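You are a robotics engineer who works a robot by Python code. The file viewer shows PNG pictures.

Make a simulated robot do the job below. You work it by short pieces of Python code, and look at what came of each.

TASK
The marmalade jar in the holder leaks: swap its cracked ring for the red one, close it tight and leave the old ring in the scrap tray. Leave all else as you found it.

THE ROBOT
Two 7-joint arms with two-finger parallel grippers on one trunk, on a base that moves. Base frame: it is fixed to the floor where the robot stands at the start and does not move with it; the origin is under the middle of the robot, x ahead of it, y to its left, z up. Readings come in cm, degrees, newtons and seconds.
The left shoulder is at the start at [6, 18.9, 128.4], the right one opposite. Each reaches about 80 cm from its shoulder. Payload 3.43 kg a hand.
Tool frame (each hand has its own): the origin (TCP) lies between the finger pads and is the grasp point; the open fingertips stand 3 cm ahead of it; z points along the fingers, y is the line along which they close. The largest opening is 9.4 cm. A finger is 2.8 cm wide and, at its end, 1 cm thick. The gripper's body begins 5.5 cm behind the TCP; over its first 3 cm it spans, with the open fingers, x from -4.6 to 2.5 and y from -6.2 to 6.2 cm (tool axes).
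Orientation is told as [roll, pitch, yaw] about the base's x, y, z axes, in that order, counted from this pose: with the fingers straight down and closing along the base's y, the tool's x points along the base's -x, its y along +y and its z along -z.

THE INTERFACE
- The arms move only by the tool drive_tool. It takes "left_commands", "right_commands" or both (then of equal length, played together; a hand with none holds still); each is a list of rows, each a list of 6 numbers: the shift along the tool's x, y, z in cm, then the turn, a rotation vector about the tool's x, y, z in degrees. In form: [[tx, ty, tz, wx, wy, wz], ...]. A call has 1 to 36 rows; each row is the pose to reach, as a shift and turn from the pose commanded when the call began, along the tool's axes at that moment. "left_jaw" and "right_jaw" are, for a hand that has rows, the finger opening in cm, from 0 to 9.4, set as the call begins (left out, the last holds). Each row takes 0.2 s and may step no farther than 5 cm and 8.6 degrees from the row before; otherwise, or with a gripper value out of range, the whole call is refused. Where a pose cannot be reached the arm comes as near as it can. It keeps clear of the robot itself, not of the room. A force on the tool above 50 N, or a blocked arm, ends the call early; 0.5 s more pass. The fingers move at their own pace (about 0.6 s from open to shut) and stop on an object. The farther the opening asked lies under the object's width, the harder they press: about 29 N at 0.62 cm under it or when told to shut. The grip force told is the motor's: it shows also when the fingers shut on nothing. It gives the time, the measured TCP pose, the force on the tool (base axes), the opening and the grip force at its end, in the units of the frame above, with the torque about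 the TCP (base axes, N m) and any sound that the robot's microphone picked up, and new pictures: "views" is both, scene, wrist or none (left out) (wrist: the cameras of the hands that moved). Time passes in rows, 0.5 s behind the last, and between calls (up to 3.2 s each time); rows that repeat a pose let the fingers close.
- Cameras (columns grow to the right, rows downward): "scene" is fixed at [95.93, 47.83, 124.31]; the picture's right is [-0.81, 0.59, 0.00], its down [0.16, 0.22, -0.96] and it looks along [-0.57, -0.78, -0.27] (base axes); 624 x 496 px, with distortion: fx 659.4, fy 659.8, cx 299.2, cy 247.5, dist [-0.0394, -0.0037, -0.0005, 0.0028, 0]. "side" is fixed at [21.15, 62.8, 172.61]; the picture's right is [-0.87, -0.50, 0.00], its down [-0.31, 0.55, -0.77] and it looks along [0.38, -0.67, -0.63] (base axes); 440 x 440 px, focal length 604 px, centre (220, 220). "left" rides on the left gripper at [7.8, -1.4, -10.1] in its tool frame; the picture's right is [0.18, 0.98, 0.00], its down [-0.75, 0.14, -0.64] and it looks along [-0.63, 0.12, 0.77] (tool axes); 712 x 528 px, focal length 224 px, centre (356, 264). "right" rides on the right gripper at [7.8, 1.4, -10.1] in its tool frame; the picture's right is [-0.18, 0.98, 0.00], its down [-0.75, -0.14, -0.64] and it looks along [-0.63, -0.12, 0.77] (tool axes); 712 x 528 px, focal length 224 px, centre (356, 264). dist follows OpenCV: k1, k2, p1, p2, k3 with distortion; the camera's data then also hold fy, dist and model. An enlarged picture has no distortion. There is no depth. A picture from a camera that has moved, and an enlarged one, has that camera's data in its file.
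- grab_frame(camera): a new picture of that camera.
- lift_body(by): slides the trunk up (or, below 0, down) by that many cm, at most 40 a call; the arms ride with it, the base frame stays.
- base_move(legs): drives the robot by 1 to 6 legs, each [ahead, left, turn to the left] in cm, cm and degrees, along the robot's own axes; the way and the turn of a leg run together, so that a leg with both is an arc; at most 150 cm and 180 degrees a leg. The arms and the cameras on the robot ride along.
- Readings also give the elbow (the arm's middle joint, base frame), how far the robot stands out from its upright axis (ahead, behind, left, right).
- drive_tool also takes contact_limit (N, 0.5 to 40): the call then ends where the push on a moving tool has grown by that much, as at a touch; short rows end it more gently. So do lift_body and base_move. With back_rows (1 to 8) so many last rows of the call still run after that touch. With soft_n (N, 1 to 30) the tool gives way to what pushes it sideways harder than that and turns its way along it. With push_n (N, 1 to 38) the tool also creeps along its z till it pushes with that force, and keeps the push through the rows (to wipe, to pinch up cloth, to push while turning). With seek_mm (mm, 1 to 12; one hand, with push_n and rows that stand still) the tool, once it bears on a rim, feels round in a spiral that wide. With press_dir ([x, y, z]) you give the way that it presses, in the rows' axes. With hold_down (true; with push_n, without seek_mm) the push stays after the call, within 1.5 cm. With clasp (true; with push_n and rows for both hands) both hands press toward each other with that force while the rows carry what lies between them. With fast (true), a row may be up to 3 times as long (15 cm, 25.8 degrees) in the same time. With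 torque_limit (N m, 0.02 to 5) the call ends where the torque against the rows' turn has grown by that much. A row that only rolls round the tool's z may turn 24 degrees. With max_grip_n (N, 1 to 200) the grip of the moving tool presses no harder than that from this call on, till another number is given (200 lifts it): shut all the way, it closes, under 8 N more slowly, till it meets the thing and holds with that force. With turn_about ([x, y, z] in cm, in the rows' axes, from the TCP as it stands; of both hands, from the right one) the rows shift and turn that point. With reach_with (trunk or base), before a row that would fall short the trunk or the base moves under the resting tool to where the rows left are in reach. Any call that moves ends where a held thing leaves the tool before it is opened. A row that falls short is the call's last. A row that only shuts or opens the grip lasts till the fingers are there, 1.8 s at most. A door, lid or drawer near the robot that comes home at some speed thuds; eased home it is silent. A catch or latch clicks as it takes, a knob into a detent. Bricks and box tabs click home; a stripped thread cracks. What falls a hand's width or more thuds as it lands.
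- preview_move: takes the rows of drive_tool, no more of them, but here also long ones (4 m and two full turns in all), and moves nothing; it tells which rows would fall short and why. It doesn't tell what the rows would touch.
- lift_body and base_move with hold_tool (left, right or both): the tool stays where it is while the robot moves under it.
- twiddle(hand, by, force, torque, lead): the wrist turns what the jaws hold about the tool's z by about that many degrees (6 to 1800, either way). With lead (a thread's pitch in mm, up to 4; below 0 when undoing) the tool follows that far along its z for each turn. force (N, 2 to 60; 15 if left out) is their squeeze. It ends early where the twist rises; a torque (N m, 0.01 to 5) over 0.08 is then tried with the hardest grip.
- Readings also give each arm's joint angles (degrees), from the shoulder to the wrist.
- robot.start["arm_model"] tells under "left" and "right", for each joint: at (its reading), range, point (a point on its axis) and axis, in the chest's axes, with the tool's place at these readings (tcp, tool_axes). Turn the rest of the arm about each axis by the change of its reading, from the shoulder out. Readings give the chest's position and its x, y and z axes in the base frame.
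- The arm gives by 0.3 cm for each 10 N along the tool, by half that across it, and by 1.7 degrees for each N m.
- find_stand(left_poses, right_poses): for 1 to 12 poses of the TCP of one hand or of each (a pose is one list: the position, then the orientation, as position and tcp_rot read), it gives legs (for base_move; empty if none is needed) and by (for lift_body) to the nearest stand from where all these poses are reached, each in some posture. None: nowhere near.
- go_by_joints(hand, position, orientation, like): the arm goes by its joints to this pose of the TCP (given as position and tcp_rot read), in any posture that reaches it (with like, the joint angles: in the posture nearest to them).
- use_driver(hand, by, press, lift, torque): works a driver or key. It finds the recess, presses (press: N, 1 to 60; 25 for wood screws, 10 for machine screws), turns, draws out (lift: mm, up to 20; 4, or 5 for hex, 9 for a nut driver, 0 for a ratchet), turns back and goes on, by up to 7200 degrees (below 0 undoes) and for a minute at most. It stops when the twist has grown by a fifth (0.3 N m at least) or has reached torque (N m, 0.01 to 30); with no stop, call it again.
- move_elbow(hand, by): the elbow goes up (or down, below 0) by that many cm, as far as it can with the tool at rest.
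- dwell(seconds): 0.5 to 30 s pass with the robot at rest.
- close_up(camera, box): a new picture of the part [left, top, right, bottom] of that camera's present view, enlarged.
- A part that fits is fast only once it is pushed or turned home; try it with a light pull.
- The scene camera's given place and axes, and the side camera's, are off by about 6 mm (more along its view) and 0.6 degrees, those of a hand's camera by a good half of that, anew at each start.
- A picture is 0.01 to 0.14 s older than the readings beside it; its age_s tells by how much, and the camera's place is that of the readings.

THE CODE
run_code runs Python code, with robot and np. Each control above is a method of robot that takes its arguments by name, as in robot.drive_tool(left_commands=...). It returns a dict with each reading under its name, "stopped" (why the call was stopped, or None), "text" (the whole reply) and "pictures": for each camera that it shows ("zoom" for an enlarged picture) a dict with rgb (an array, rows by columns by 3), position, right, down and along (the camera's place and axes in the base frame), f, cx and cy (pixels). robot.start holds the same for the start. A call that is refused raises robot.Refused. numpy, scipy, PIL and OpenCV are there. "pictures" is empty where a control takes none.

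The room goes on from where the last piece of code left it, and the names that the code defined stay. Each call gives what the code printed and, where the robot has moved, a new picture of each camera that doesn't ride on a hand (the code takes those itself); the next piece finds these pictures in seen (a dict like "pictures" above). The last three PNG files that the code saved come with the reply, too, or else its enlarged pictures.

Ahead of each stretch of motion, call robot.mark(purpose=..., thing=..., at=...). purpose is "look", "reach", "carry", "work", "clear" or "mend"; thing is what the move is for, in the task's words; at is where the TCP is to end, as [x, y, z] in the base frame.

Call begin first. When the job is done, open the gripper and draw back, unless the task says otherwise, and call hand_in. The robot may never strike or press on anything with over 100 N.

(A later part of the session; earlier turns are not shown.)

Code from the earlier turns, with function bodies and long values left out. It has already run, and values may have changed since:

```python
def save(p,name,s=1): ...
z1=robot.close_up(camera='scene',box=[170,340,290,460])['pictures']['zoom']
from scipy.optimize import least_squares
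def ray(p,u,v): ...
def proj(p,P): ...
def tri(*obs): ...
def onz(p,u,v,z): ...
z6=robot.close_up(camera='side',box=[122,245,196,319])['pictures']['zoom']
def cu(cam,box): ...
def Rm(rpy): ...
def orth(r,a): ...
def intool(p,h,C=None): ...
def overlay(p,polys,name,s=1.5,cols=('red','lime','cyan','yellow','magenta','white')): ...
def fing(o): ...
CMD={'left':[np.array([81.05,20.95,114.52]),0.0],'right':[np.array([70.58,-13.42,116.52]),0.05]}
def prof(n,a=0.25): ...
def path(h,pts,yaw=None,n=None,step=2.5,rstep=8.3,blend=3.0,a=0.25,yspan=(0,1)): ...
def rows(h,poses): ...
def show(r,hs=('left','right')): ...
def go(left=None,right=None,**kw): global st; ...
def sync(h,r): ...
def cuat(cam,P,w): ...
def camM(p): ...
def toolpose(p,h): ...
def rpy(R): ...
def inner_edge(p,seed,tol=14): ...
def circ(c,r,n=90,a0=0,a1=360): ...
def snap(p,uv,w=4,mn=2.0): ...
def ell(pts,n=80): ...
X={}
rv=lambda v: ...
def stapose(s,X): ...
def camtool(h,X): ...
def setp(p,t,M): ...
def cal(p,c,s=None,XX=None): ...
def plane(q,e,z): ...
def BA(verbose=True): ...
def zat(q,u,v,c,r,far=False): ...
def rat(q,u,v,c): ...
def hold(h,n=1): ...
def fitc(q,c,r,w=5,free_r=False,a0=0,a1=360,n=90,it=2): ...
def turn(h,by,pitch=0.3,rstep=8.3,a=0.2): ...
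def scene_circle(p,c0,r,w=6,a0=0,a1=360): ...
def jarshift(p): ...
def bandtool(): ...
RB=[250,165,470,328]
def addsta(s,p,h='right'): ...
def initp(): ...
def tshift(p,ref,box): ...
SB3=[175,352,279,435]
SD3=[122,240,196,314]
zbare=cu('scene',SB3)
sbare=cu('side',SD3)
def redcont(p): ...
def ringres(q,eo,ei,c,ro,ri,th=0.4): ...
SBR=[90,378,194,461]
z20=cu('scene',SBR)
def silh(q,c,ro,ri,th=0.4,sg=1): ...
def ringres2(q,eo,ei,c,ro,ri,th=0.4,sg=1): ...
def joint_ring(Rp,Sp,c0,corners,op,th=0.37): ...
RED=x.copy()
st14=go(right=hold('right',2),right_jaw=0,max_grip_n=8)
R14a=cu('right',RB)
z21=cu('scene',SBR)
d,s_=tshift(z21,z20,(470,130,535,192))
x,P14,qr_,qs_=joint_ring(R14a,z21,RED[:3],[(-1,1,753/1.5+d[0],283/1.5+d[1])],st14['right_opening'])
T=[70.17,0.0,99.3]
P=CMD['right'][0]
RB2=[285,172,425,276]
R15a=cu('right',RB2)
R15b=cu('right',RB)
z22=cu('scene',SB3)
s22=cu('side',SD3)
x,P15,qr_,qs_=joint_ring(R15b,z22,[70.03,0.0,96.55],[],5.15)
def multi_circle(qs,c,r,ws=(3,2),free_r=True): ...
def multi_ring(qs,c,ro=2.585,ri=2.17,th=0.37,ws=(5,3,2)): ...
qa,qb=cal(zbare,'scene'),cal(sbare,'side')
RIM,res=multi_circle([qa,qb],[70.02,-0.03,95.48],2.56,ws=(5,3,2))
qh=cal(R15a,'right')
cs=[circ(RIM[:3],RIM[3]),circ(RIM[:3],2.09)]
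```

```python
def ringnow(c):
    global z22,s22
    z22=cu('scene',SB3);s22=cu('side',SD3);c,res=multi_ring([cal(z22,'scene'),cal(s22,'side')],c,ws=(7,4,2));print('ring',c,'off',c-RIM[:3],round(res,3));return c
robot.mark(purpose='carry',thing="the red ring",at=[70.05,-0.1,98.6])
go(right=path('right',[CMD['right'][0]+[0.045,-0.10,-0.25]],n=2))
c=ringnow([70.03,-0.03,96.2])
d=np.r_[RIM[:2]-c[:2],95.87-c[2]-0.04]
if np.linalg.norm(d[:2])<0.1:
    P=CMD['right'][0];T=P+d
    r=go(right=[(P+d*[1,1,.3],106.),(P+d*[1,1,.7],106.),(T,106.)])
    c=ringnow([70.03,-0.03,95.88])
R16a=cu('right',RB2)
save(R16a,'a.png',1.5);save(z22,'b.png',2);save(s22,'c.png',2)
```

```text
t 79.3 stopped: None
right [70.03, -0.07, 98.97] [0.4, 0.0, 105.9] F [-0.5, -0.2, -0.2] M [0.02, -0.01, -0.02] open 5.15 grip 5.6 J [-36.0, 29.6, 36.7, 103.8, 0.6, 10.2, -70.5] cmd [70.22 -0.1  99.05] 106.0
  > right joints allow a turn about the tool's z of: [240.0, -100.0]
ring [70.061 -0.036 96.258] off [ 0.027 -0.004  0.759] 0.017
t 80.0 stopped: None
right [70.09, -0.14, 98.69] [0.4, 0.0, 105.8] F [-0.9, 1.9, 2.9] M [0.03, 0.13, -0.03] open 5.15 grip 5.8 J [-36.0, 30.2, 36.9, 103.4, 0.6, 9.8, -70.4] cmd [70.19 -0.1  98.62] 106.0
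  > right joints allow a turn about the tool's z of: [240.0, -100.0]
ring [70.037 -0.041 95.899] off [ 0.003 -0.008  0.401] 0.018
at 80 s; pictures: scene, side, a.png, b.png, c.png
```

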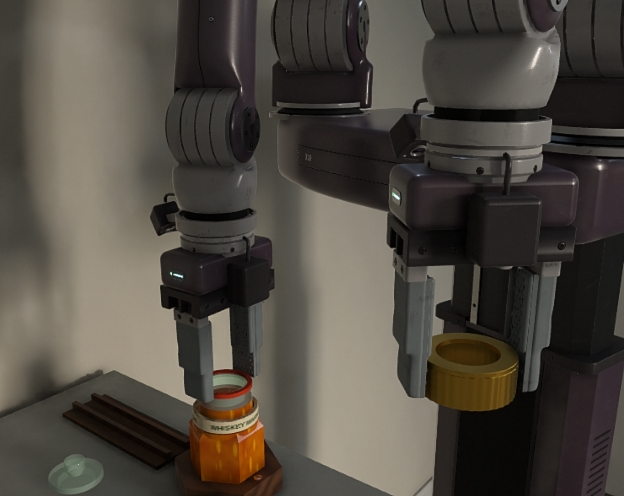

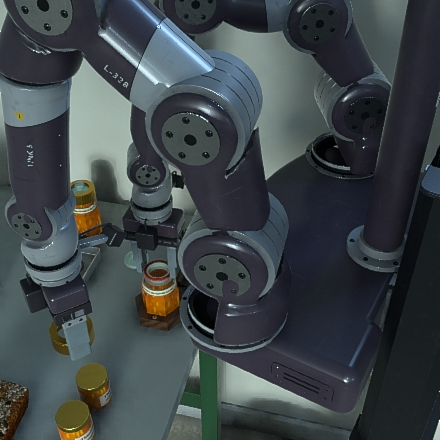

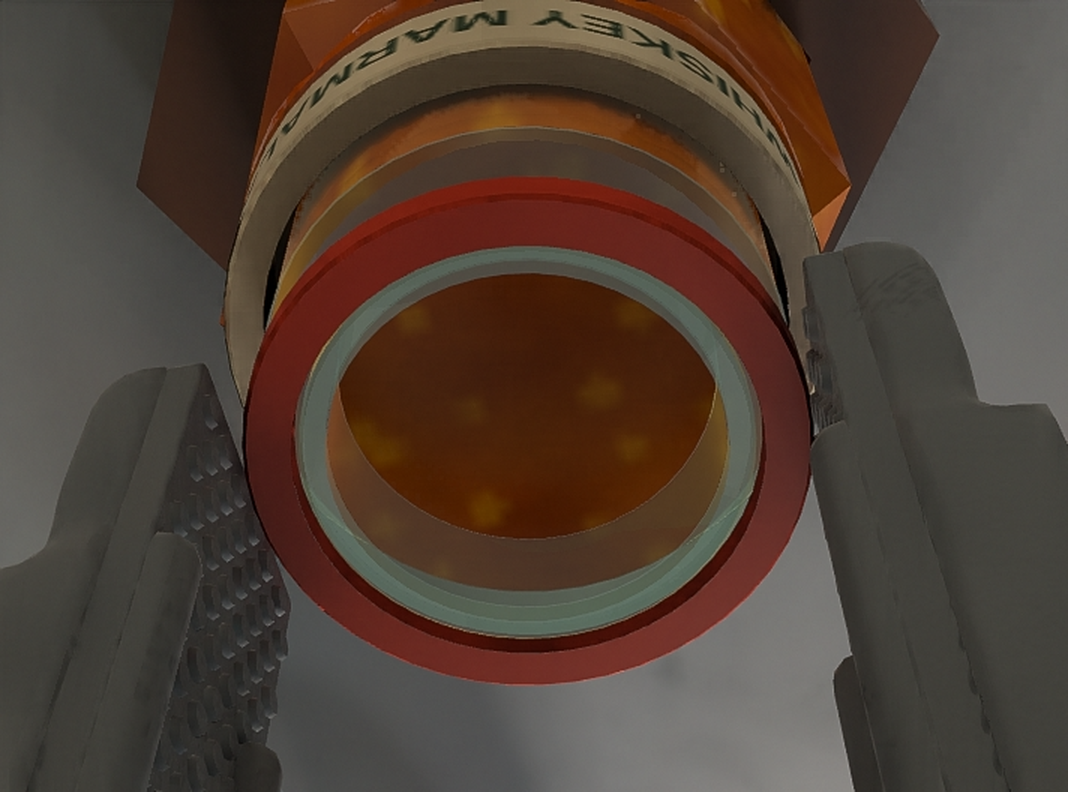

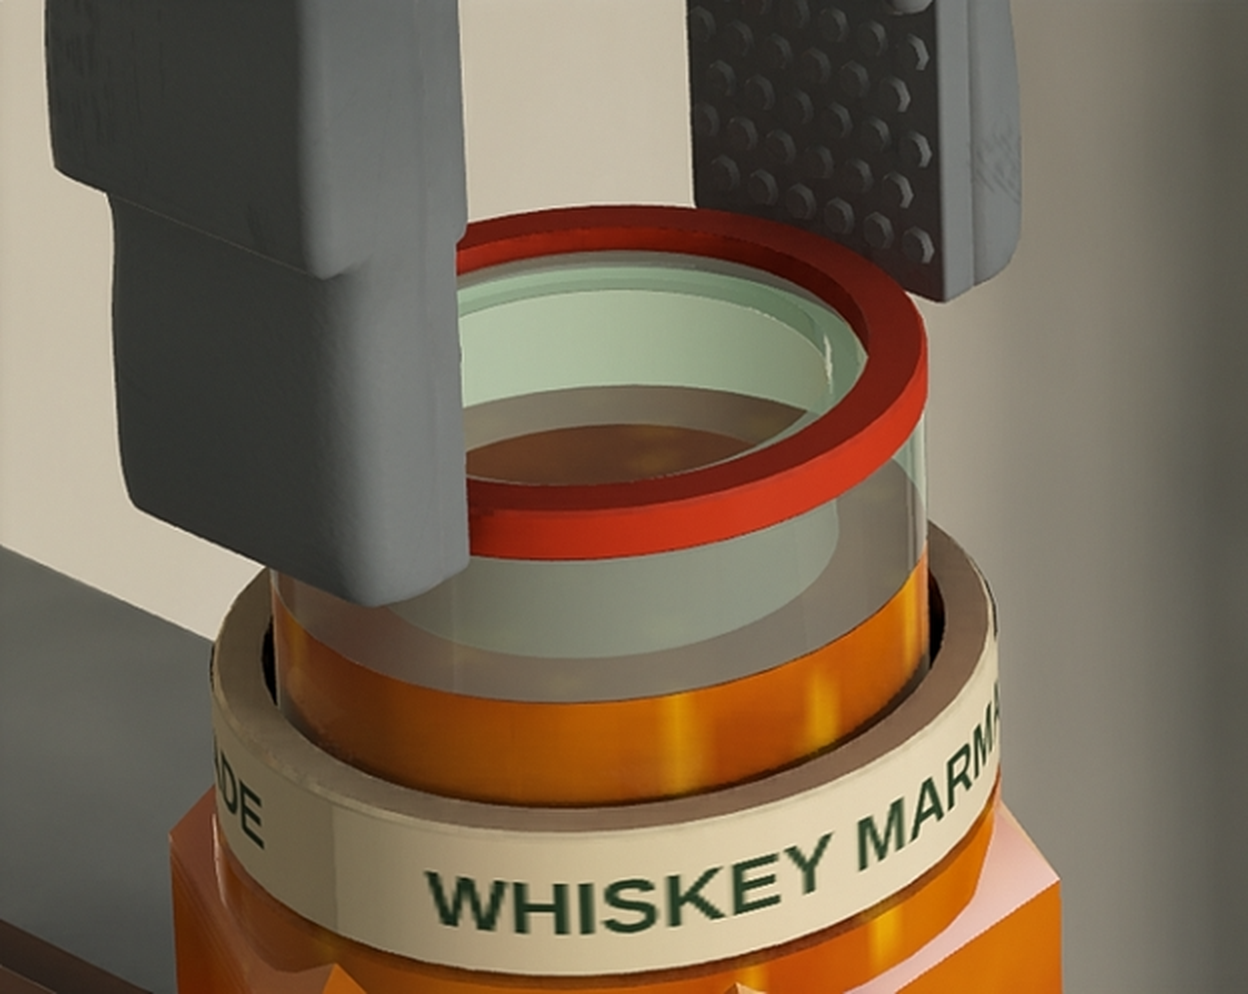

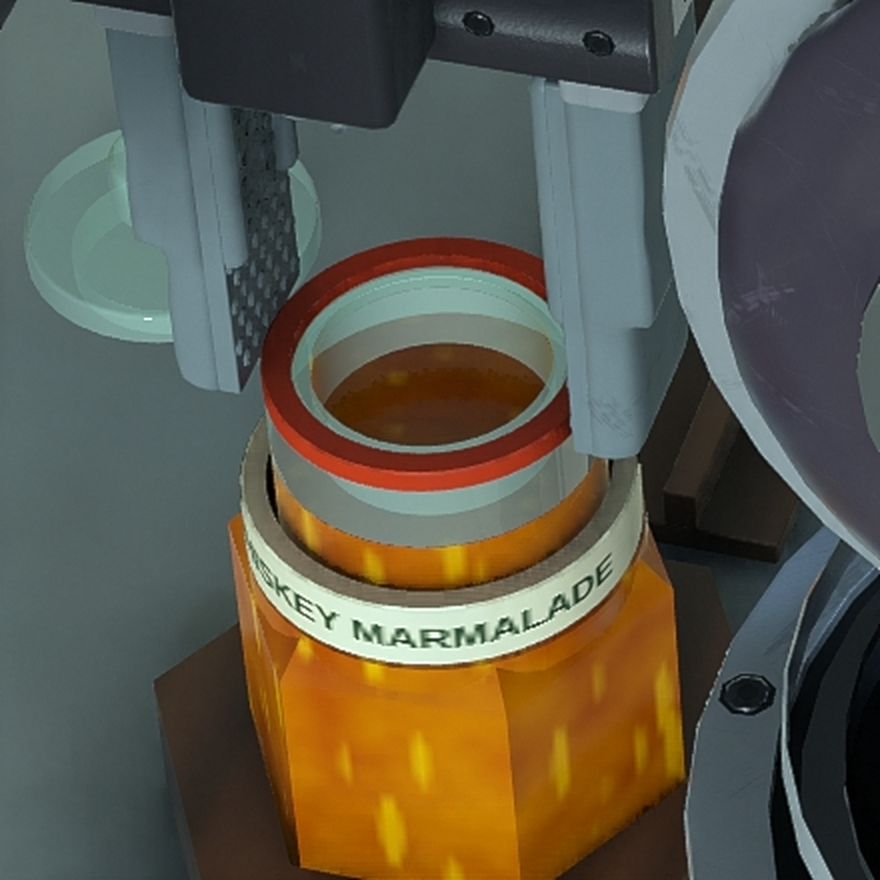

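```python
P=CMD['right'][0].copy();T=np.array([82.22,-8.5,89.47])
robot.mark(purpose='reach',thing="the jar's glass lid",at=T.tolist())
p=path('right',[[P[0],P[1],102],[T[0],T[1],102],T+[0,0,2.2]],step=2.6,blend=4)
go(right=hold('right',2)+p,right_jaw=6.2)
c=ringnow([70.03,-0.03,95.88])
R17a=cu('right',RB);q=cal(R17a,'right');Pn,Rn=toolpose(R17a,'right')
cl,rl,res,_=fitc(q,[82.07,-8.5,86.2],2.58,w=6,free_r=True,a0=0,a1=200);print('lid',cl,rl,res,'tcp',Pn)
overlay(q,[circ(cl,rl)],'a.png');save(z22,'b.png',1.5)
```

```text
t 83.9 stopped: None
right [82.04, -8.56, 91.6] [0.1, -0.1, 105.9] F [0.1, 0.3, 0.6] M [0.0, -0.03, -0.02] open 6.22 grip 0.0 J [-15.2, 50.7, 31.7, 82.0, 0.3, 15.5, -91.0] cmd [82.22 -8.5  91.67] 106.0
  > right joints allow a turn about the tool's z of: [260.0, -80.0]
ring [70.039 -0.045 95.897] off [ 0.005 -0.012  0.398] 0.014
lid [82.15 -8.64 86.2 ] 2.535260566938839 0.005490927267670864 tcp [82.134 -8.6   91.507]
at 84 s; pictures: scene, side, a.png, b.png
```

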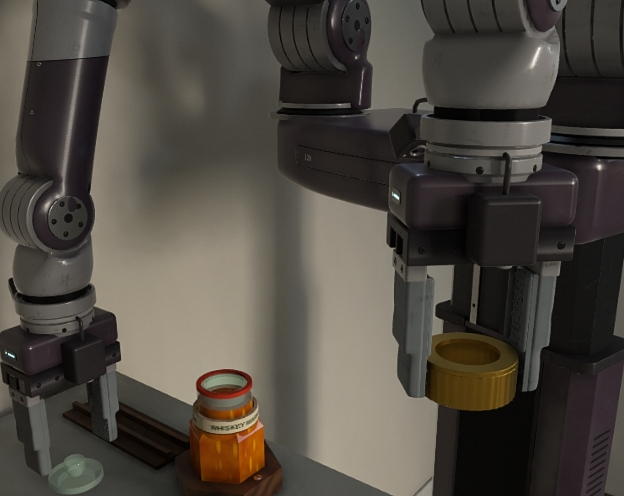

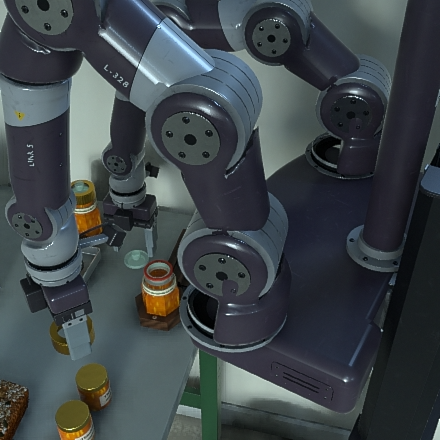

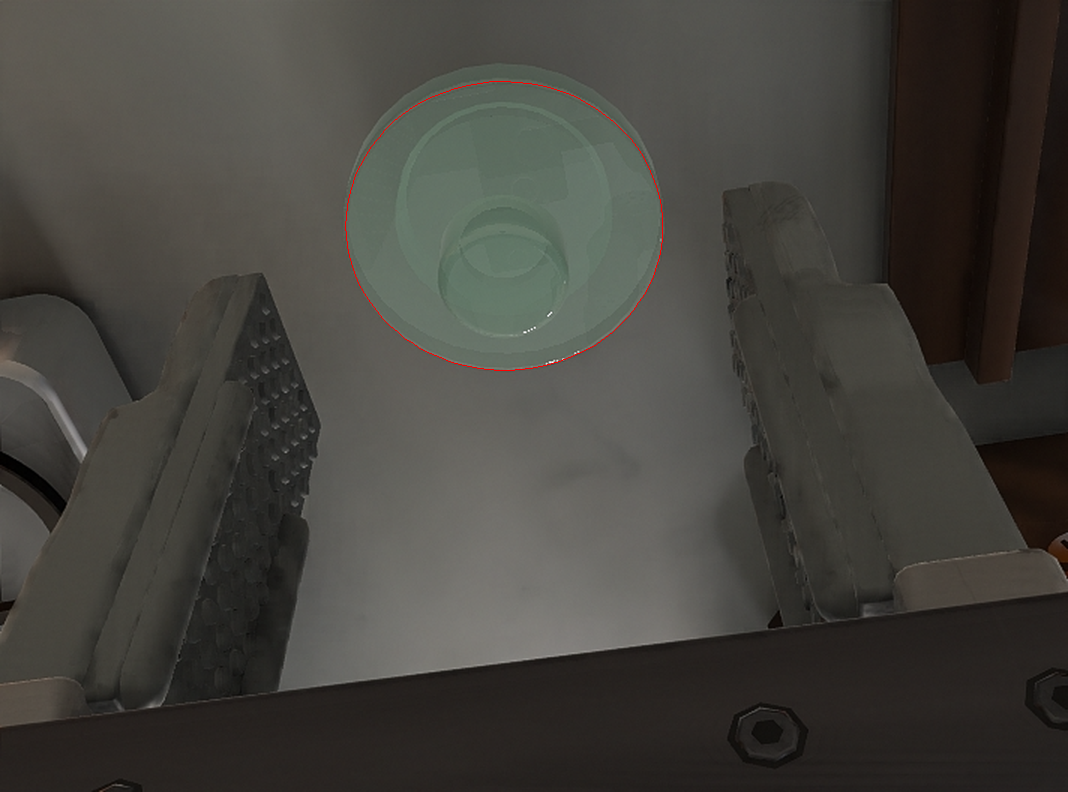

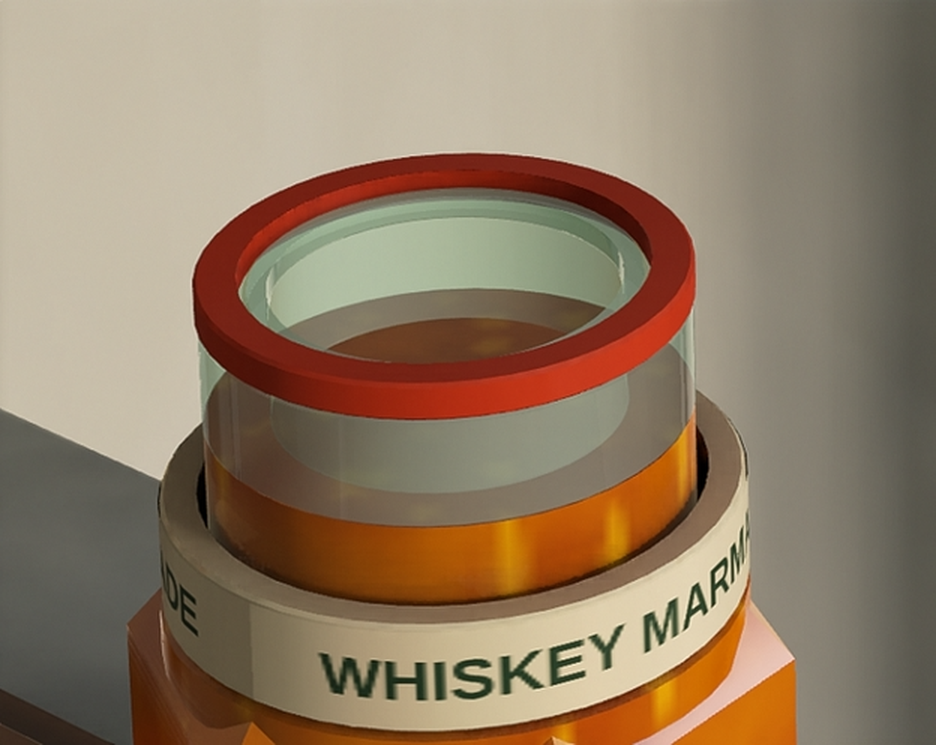

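```python
T=np.array([82.22,-8.5,89.5])
robot.mark(purpose='reach',thing="the jar's glass lid",at=T.tolist())
go(right=path('right',[T],n=4),right_jaw=3.2)
r=go(right=hold('right',2),right_jaw=0,max_grip_n=15)
if 1.6<r['right_opening']<2.2:
    robot.mark(purpose='carry',thing="the jar's glass lid",at=[70.05,-0.04,99.7])
    go(right=path('right',[[82.22,-8.5,103.5],[70.18,-0.03,103.5],[70.18,-0.03,100.8]],step=2.4,blend=5))
    R18a=cu('right',RB);z23=cu('scene',[175,335,279,418]);s23=cu('side',SD3)
    print(toolpose(R18a,'right')[0],rpy(toolpose(R18a,'right')[1]))
    save(R18a,'a.png',1.5);save(z23,'b.png',2);save(s23,'c.png',2)
```

```text
t 85.3 stopped: None
right [82.13, -8.6, 89.4] [0.1, 0.0, 106.0] F [-0.2, 0.3, 0.1] M [0.0, 0.0, -0.01] open 4.47 grip 0.1 J [-15.2, 54.6, 31.8, 79.2, -0.1, 14.5, -90.7] cmd [82.22 -8.5  89.5 ] 106.0
  > right joints allow a turn about the tool's z of: [260.0, -80.0]
t 86.9 stopped: None
right [82.0, -8.38, 89.39] [0.3, 0.0, 105.9] F [-0.3, -0.4, -0.7] M [0.03, -0.02, -0.01] open 1.87 grip 13.3 J [-15.3, 54.5, 31.8, 79.2, -0.4, 14.7, -90.3] cmd [82.22 -8.5  89.5 ] 106.0
  > left_mean force: [-0.11, 0.07, -0.33]
  > right_mean force: [-0.02, -0.1, -0.02]
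  > right joints allow a turn about the tool's z of: [260.0, -80.0]
t 90.4 stopped: None
right [69.95, 0.09, 100.87] [0.3, 0.0, 105.9] F [0.2, -0.6, -1.1] M [-0.01, 0.03, -0.02] open 1.87 grip 13.4 J [-36.2, 26.2, 36.8, 104.7, 0.1, 12.6, -69.9] cmd [ 70.18  -0.03 100.8 ] 106.0
  > right joints allow a turn about the tool's z of: [240.0, -100.0]
[ 70.096   0.002 100.749] [  0.361   0.093 105.898]
at 90 s; pictures: scene, side, a.png, b.png, c.png
```

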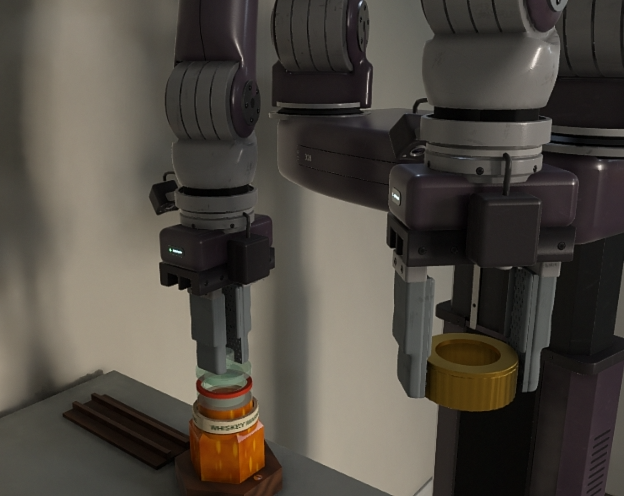

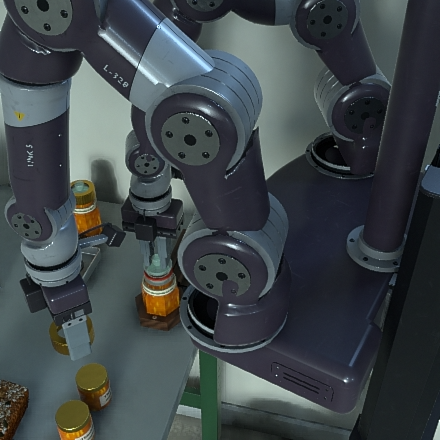

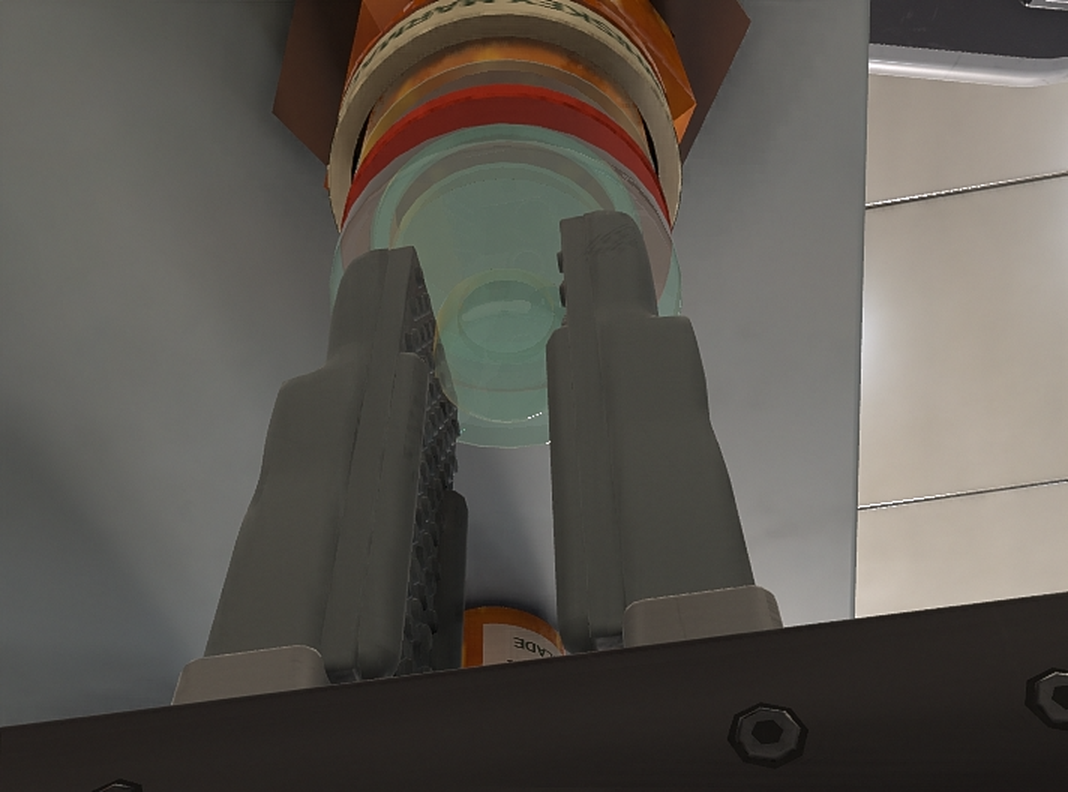

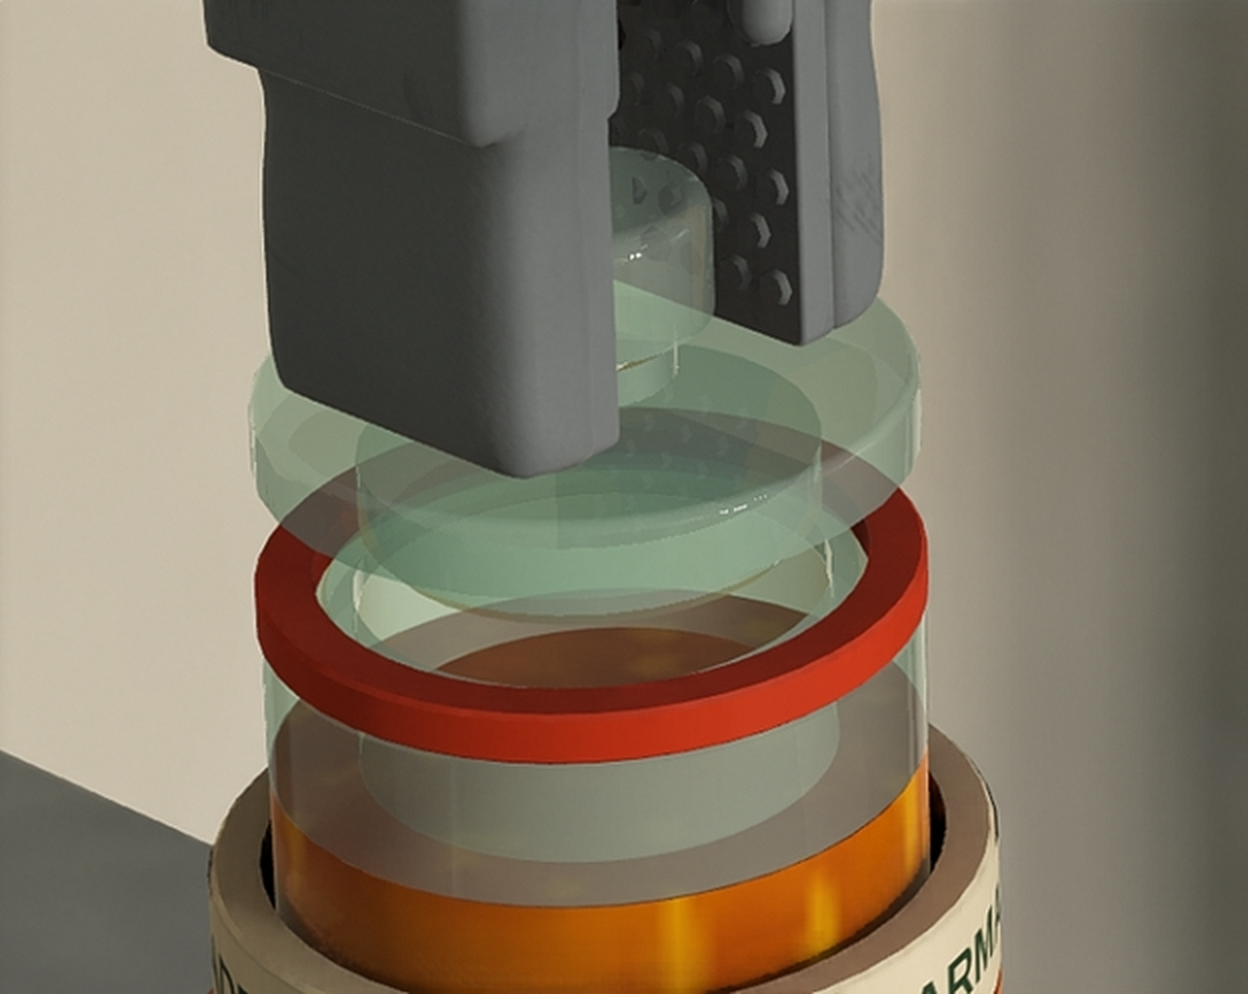

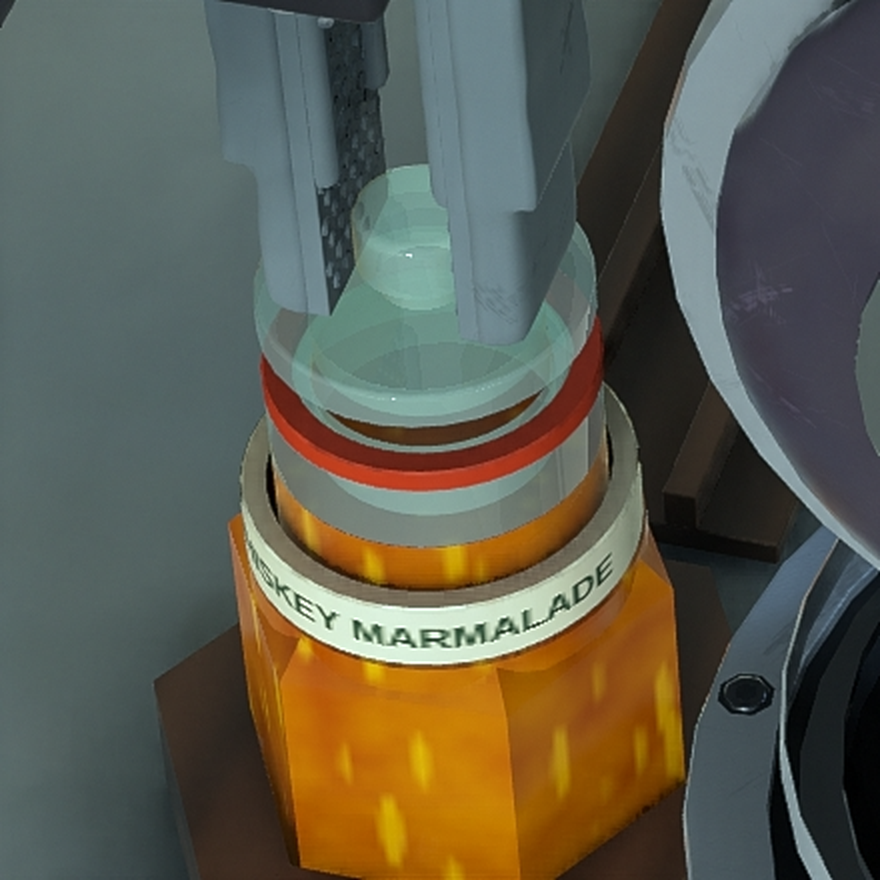

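```python
def lidfit(zs,ss,c):
    qs=[cal(zs,'scene'),cal(ss,'side')];x=np.array(c,float);th=0.55
    for w in (6,3,2):
        E=[snap(q,silh(q,x,2.56,2,th)[0],w=w,mn=1.2) for q in qs]
        def f(x): return np.concatenate([np.array([np.linalg.norm(plane(q,e,z)[:,:2]-x[:2],axis=1) for z in (x[2],x[2]-th/2,x[2]-th)]).min(0)-2.56 for q,e in zip(qs,E)])
        s=least_squares(f,x,loss='cauchy',f_scale=.02);x=s.x
    print('lid bottom centre',x-[0,0,th],'off',x[:2]-RIM[:2],np.median(abs(s.fun)).round(3));return x-[0,0,th]
c=lidfit(z23,s23,[70.06,0.03,97.5])
print('by hand',tri((cal(z23,'scene'),585/2,397/2),(cal(s23,'side'),426/2,287/2)))
d=np.r_[RIM[:2]-c[:2],95.89-c[2]-0.04];print(d)
if np.linalg.norm(d[:2])<0.2 and -1.4<d[2]<-0.9:
    P=CMD['right'][0]
    r=go(right=[(P+d*[a,a,b],106.) for a,b in ((.7,.15),(1,.35),(1,.58),(1,.78),(1,.92),(1,1))],contact_limit=6)
z24=cu('scene',SB3);s24=cu('side',SD3);c=lidfit(z24,s24,[70.03,-0.03,96.45])
save(z24,'a.png',2);save(s24,'b.png',2)
```

```text
lid bottom centre [70.038 -0.015 96.863] off [0.004 0.017] 0.01
by hand (array([70.05, -0.05, 97.24]), [0.01, 0.01])
[-0.004 -0.017 -1.013]
t 92.1 stopped: None
right [70.21, -0.06, 99.72] [0.3, 0.0, 106.0] F [-2.1, 1.3, 1.7] M [0.07, 0.01, 0.02] open 1.87 grip 13.3 J [-36.1, 27.8, 37.4, 103.7, 0.2, 11.4, -70.1] cmd [70.18 -0.05 99.79] 106.0
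  > right joints allow a turn about the tool's z of: [240.0, -100.0]
lid bottom centre [70.06  -0.037 95.882] off [ 0.026 -0.004] 0.015
at 92 s; pictures: scene, side, a.png, b.png
```

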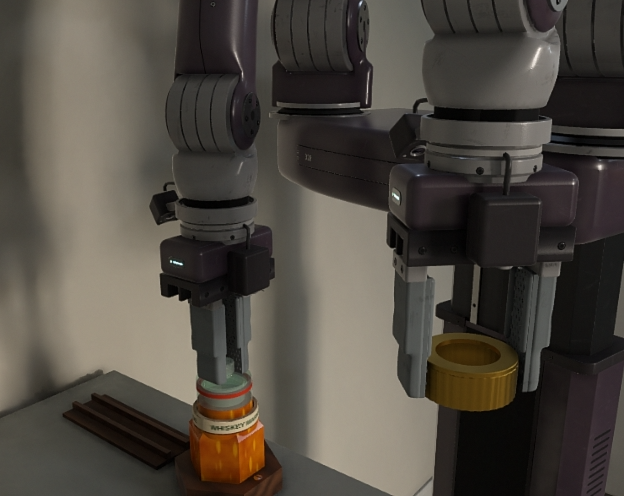

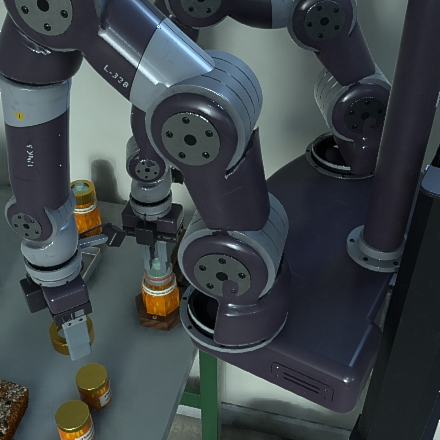

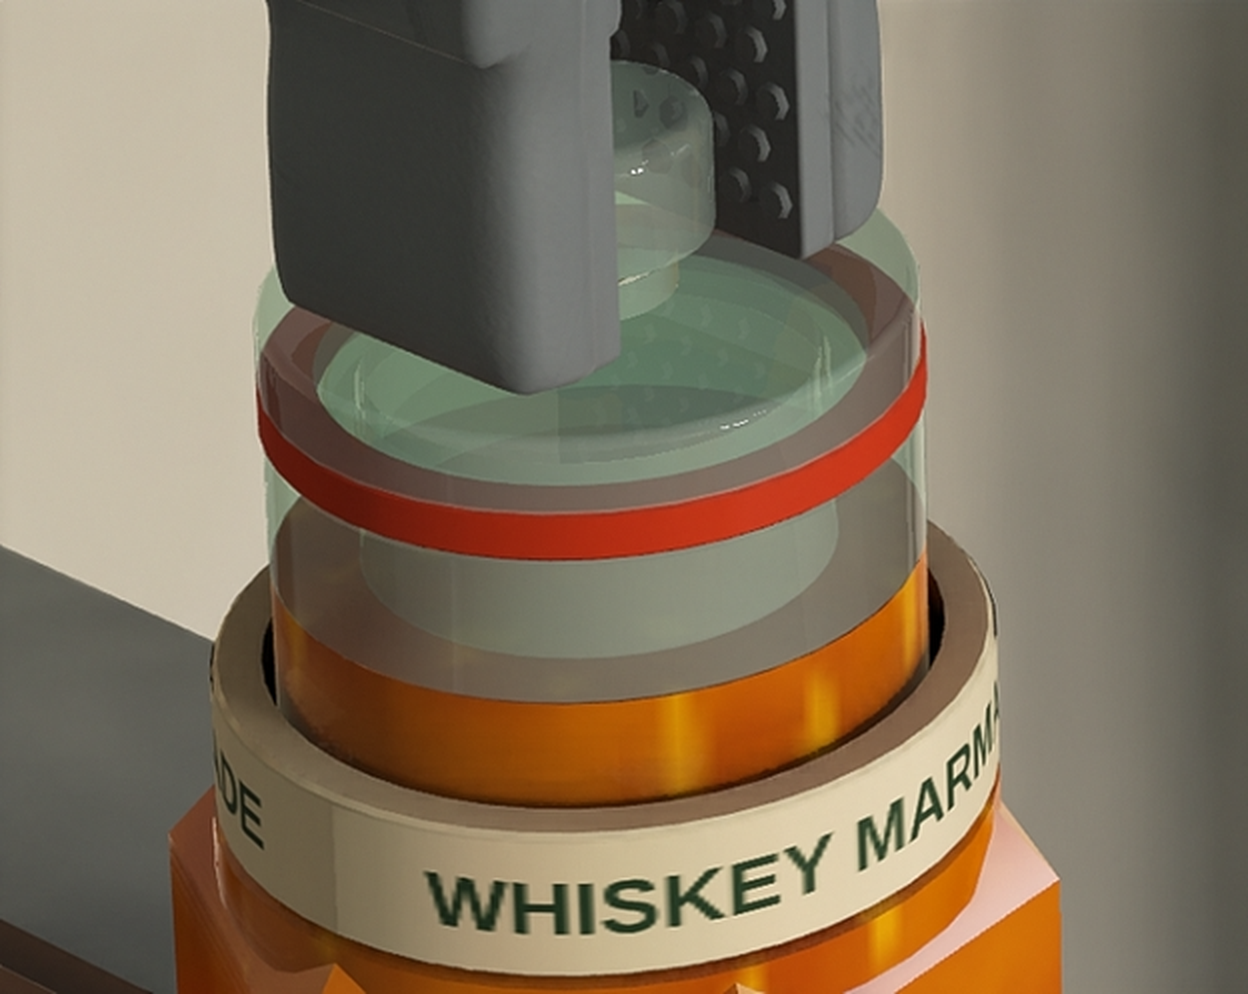

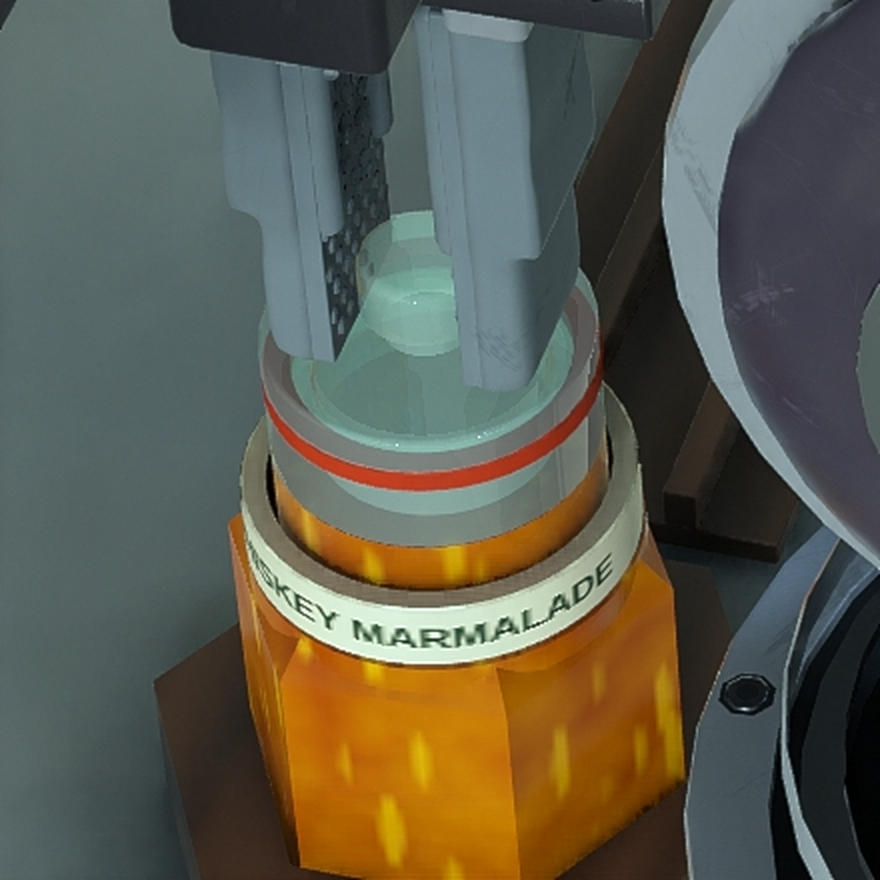

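```python
P=CMD['right'][0].copy()
pr=hold('right',2)+path('right',[[P[0],P[1],106],[69.5,-19.5,116.5]],yaw=10,n=19,blend=3,a=0.25,yspan=(0.12,1))
pl=hold('left',13)+path('left',[[70.07,0.0,106],[70.07,0.0,99.9]],yaw=128,n=21,blend=3,a=0.33,yspan=(0,0.85))
pr=pr+[pr[-1]]*(len(pl)-len(pr))
print(max(abs(np.diff([a[1] for a in pr]))),max(abs(np.diff([a[1] for a in pl]))),min(np.linalg.norm((a[0]-b[0])[:2]) for a,b in zip(pl,pr)))
pv=robot.preview_move(left_commands=rows('left',pl),right_commands=rows('right',pr))['text'];print(pv)
if pv.startswith('every'):
    robot.mark(purpose='carry',thing="the marmalade jar's screw band",at=[70.07,0.0,99.9])
    go(left=pl,right=pr,right_jaw=6.0)
    z25=cu('scene',[170,330,290,440]);s25=cu('side',SD3);La=bandtool()
    save(z25,'a.png',1.5);save(s25,'b.png',2);save(La,'c.png',1.5)
```

```text
7.655502392344516 5.685856432125107 19.508328990459436
every row is in reach
t 100.3 stopped: None
left [69.82, 0.0, 100.09] [0.2, 0.1, 127.9] F [-0.2, -0.7, 0.1] M [0.01, 0.0, 0.02] open 5.84 grip 29.0 J [-36.2, 33.1, 26.9, 111.3, 1.2, 8.5, 163.0] cmd [70.07  0.   99.9 ] 128.0
right [69.37, -19.45, 116.41] [0.0, 0.3, 9.9] F [0.8, 0.2, -0.2] M [-0.01, -0.05, 0.01] open 6.01 grip 0.1 J [1.1, -5.0, 26.3, 126.1, -0.2, 32.8, -10.9] cmd [ 69.5 -19.5 116.5] 10.0
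  > left joints allow a turn about the tool's z of: [330.0, 0.0]
  > right joints allow a turn about the tool's z of: [180.0, -160.0]
band in tool [ 0.078 -0.012  0.833] 0.004 tool [70.033  0.109 99.94 ] [  0.132   0.096 127.901]
at 100 s; pictures: scene, side, a.png, b.png, c.png
```

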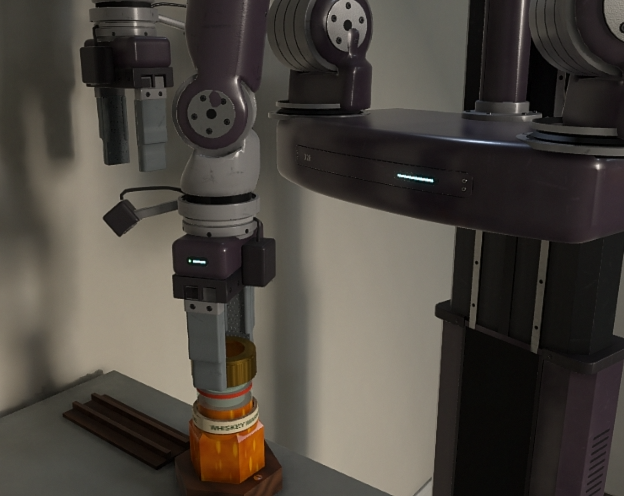

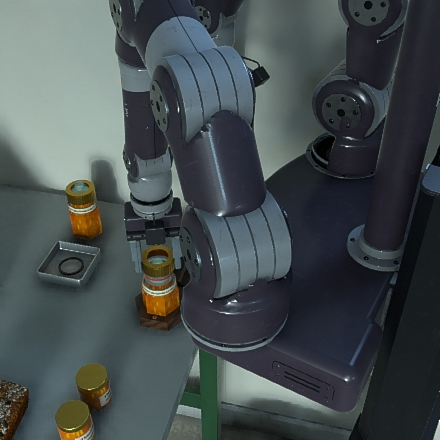

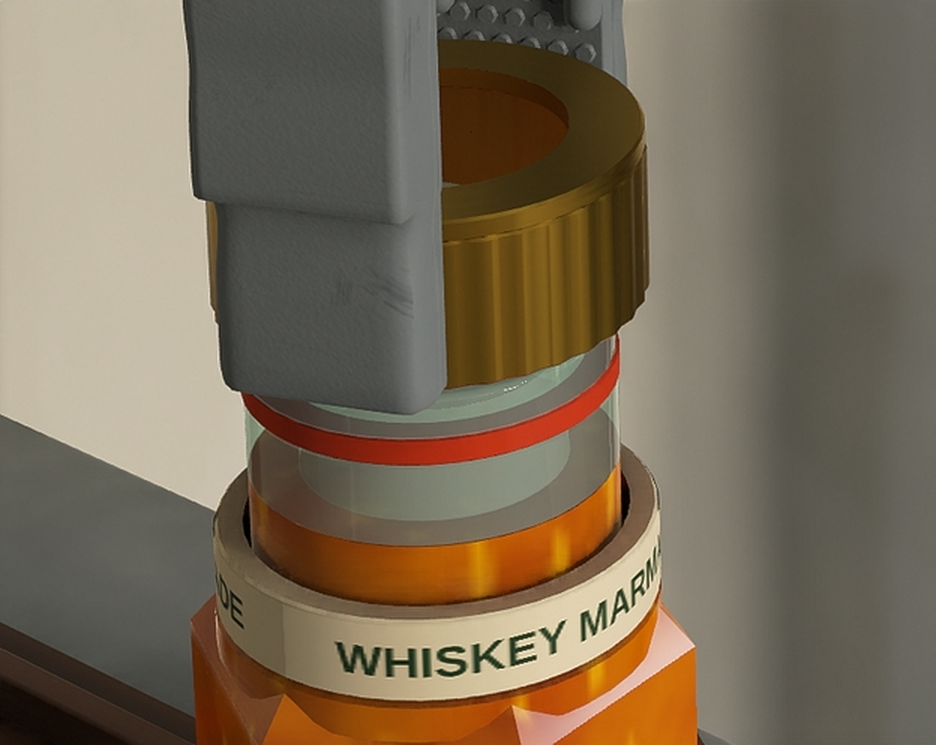

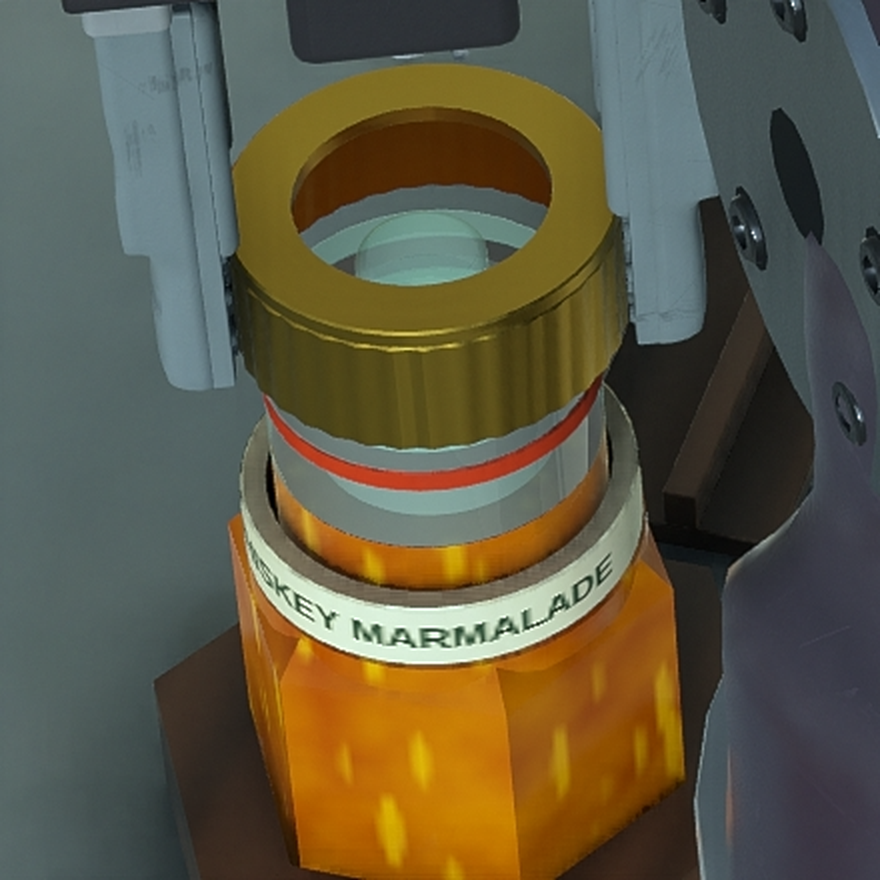

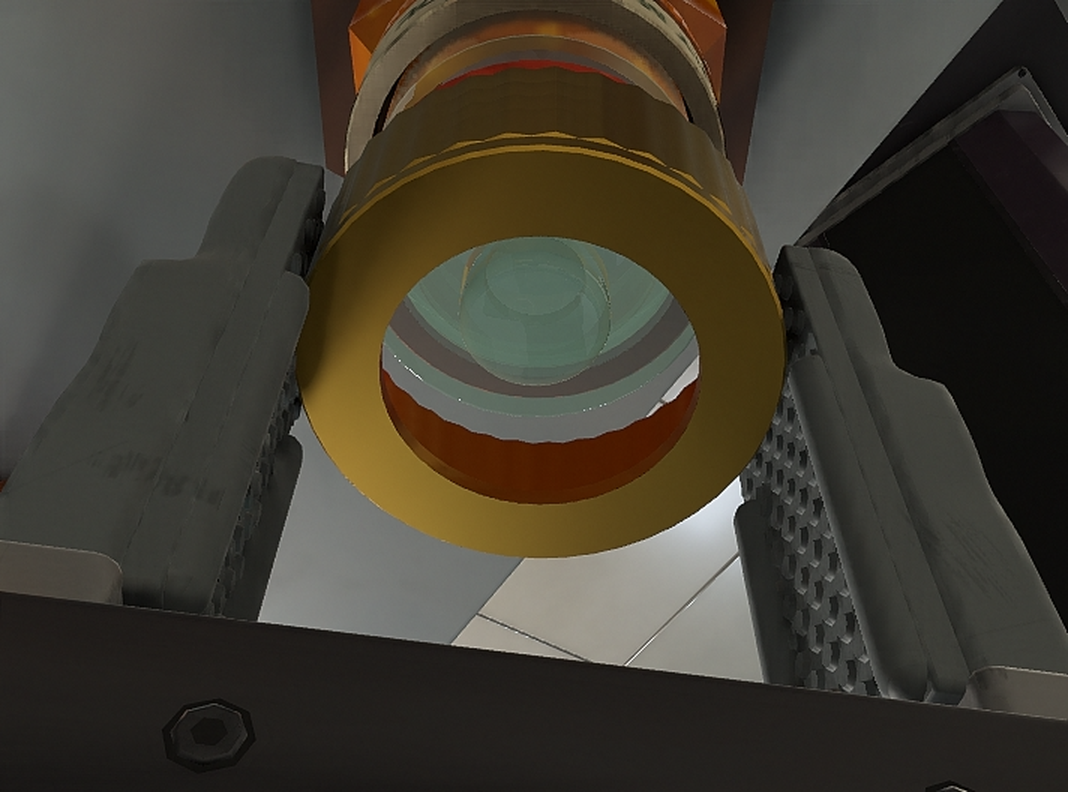

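```python
def bandnow(c):
    global z25,s25
    z25=cu('scene',[170,330,290,440]);s25=cu('side',SD3)
    qs=[cal(z25,'scene'),cal(s25,'side')];best=None
    for dz in (-.2,-.1,0,.1,.2):
        x,res=multi_circle(qs,np.array(c)+[0,0,dz],1.947,ws=(4,3,2),free_r=False)
        if best is None or res<best[1]: best=(x,res)
    print('band top',best[0][:3],'off',best[0][:2]-B0[:2],'above start',round(best[0][2]-B0[2],3),round(best[1],4));return best[0][:3]
B0,res=multi_circle([cal(z1,'scene'),cal(z6,'side')],X['c_hole'][:3],1.947,free_r=False);print(B0,res)
c=bandnow([70.02,0,99.15])
overlay(cal(z25,'scene'),[circ(c,1.947)],'a.png');overlay(cal(s25,'side'),[circ(c,1.947)],'b.png',2)
```

```text
[70.032 -0.015 96.794  1.947] 0.012034257980099827
band top [69.959 -0.026 99.187] off [-0.073 -0.011] above start 2.393 0.0088
at 100 s; pictures: a.png, b.png
```

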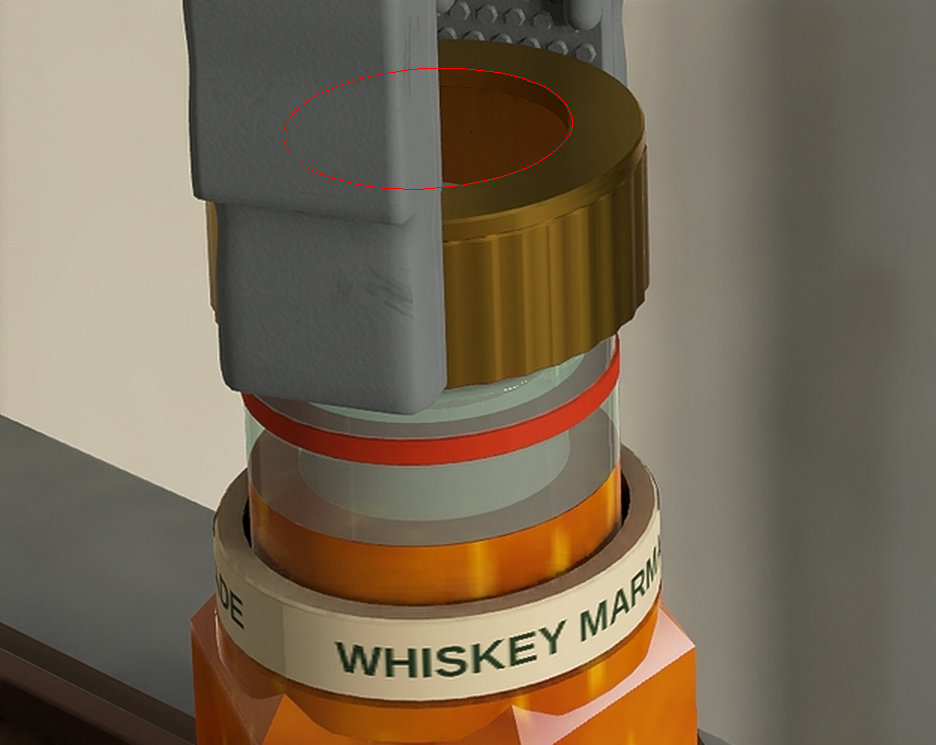

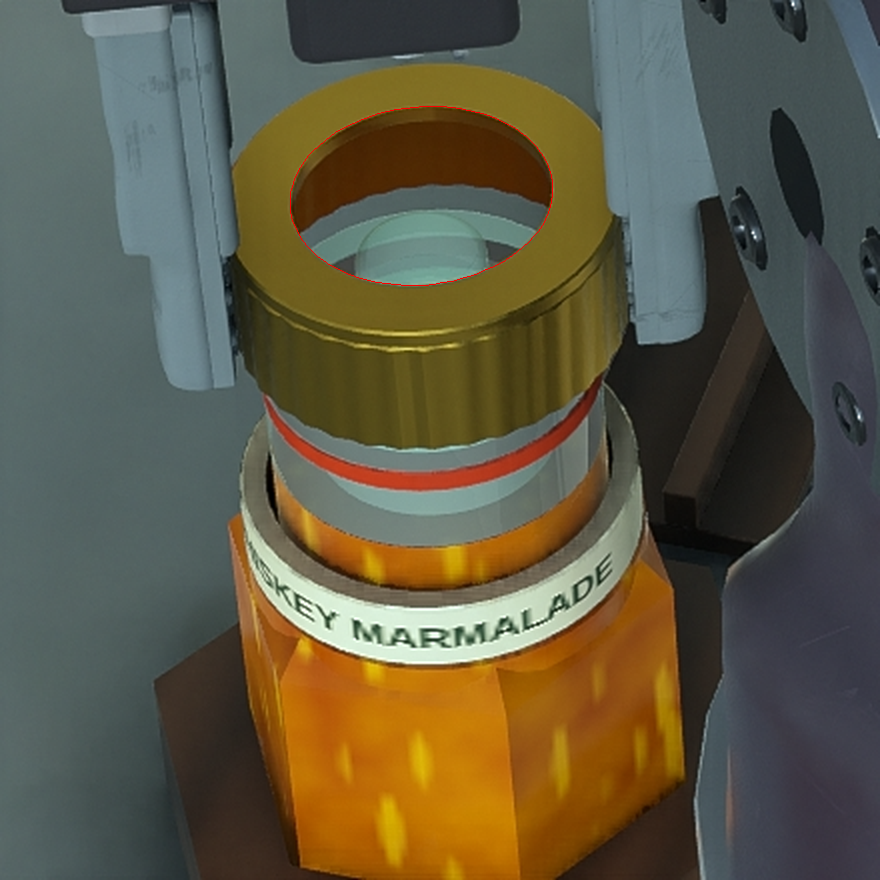

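```python
robot.mark(purpose='carry',thing="the marmalade jar's screw band",at=[70.1,0.02,98.5])
p=[(np.array([70.1,0.02,z]),128.) for z in (99.7,99.4,99.1,98.85,98.7,98.58,98.47,98.37,98.27,98.17,98.07)]
r=go(left=p,contact_limit=4)
c=bandnow([70.03,-0.02,r['left_position'][2]-0.88]);La=bandtool()
overlay(cal(z25,'scene'),[circ(c,1.947)],'a.png');overlay(cal(s25,'side'),[circ(c,1.947)],'b.png',2);save(La,'c.png',1.5)
```

```text
t 102.6 stopped: stopped in row 9 (left hand): the force on the tool changed by as much as was asked; the commanded pose now lies on the row's line, as far along as the tool got
left [69.92, 0.04, 98.48] [0.1, 0.1, 127.9] F [-0.1, -0.9, -1.3] M [0.02, -0.02, -0.02] open 5.84 grip 28.6 J [-36.1, 35.6, 27.8, 109.7, 0.9, 6.7, 163.2] cmd [69.92  0.04 98.48] 127.9
  > left joints allow a turn about the tool's z of: [340.0, -10.0]
  > stopped in row 9 (left hand): the force on the tool changed by as much as was asked; the commanded pose now lies on the row's line, as far along as the tool got
band top [69.999  0.04  97.676] off [-0.033  0.056] above start 0.882 0.0059
band in tool [ 0.08  -0.01   0.841] 0.004 tool [69.996  0.147 98.477] [  0.069   0.111 127.872]
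at 103 s; pictures: scene, side, a.png, b.png, c.png
```

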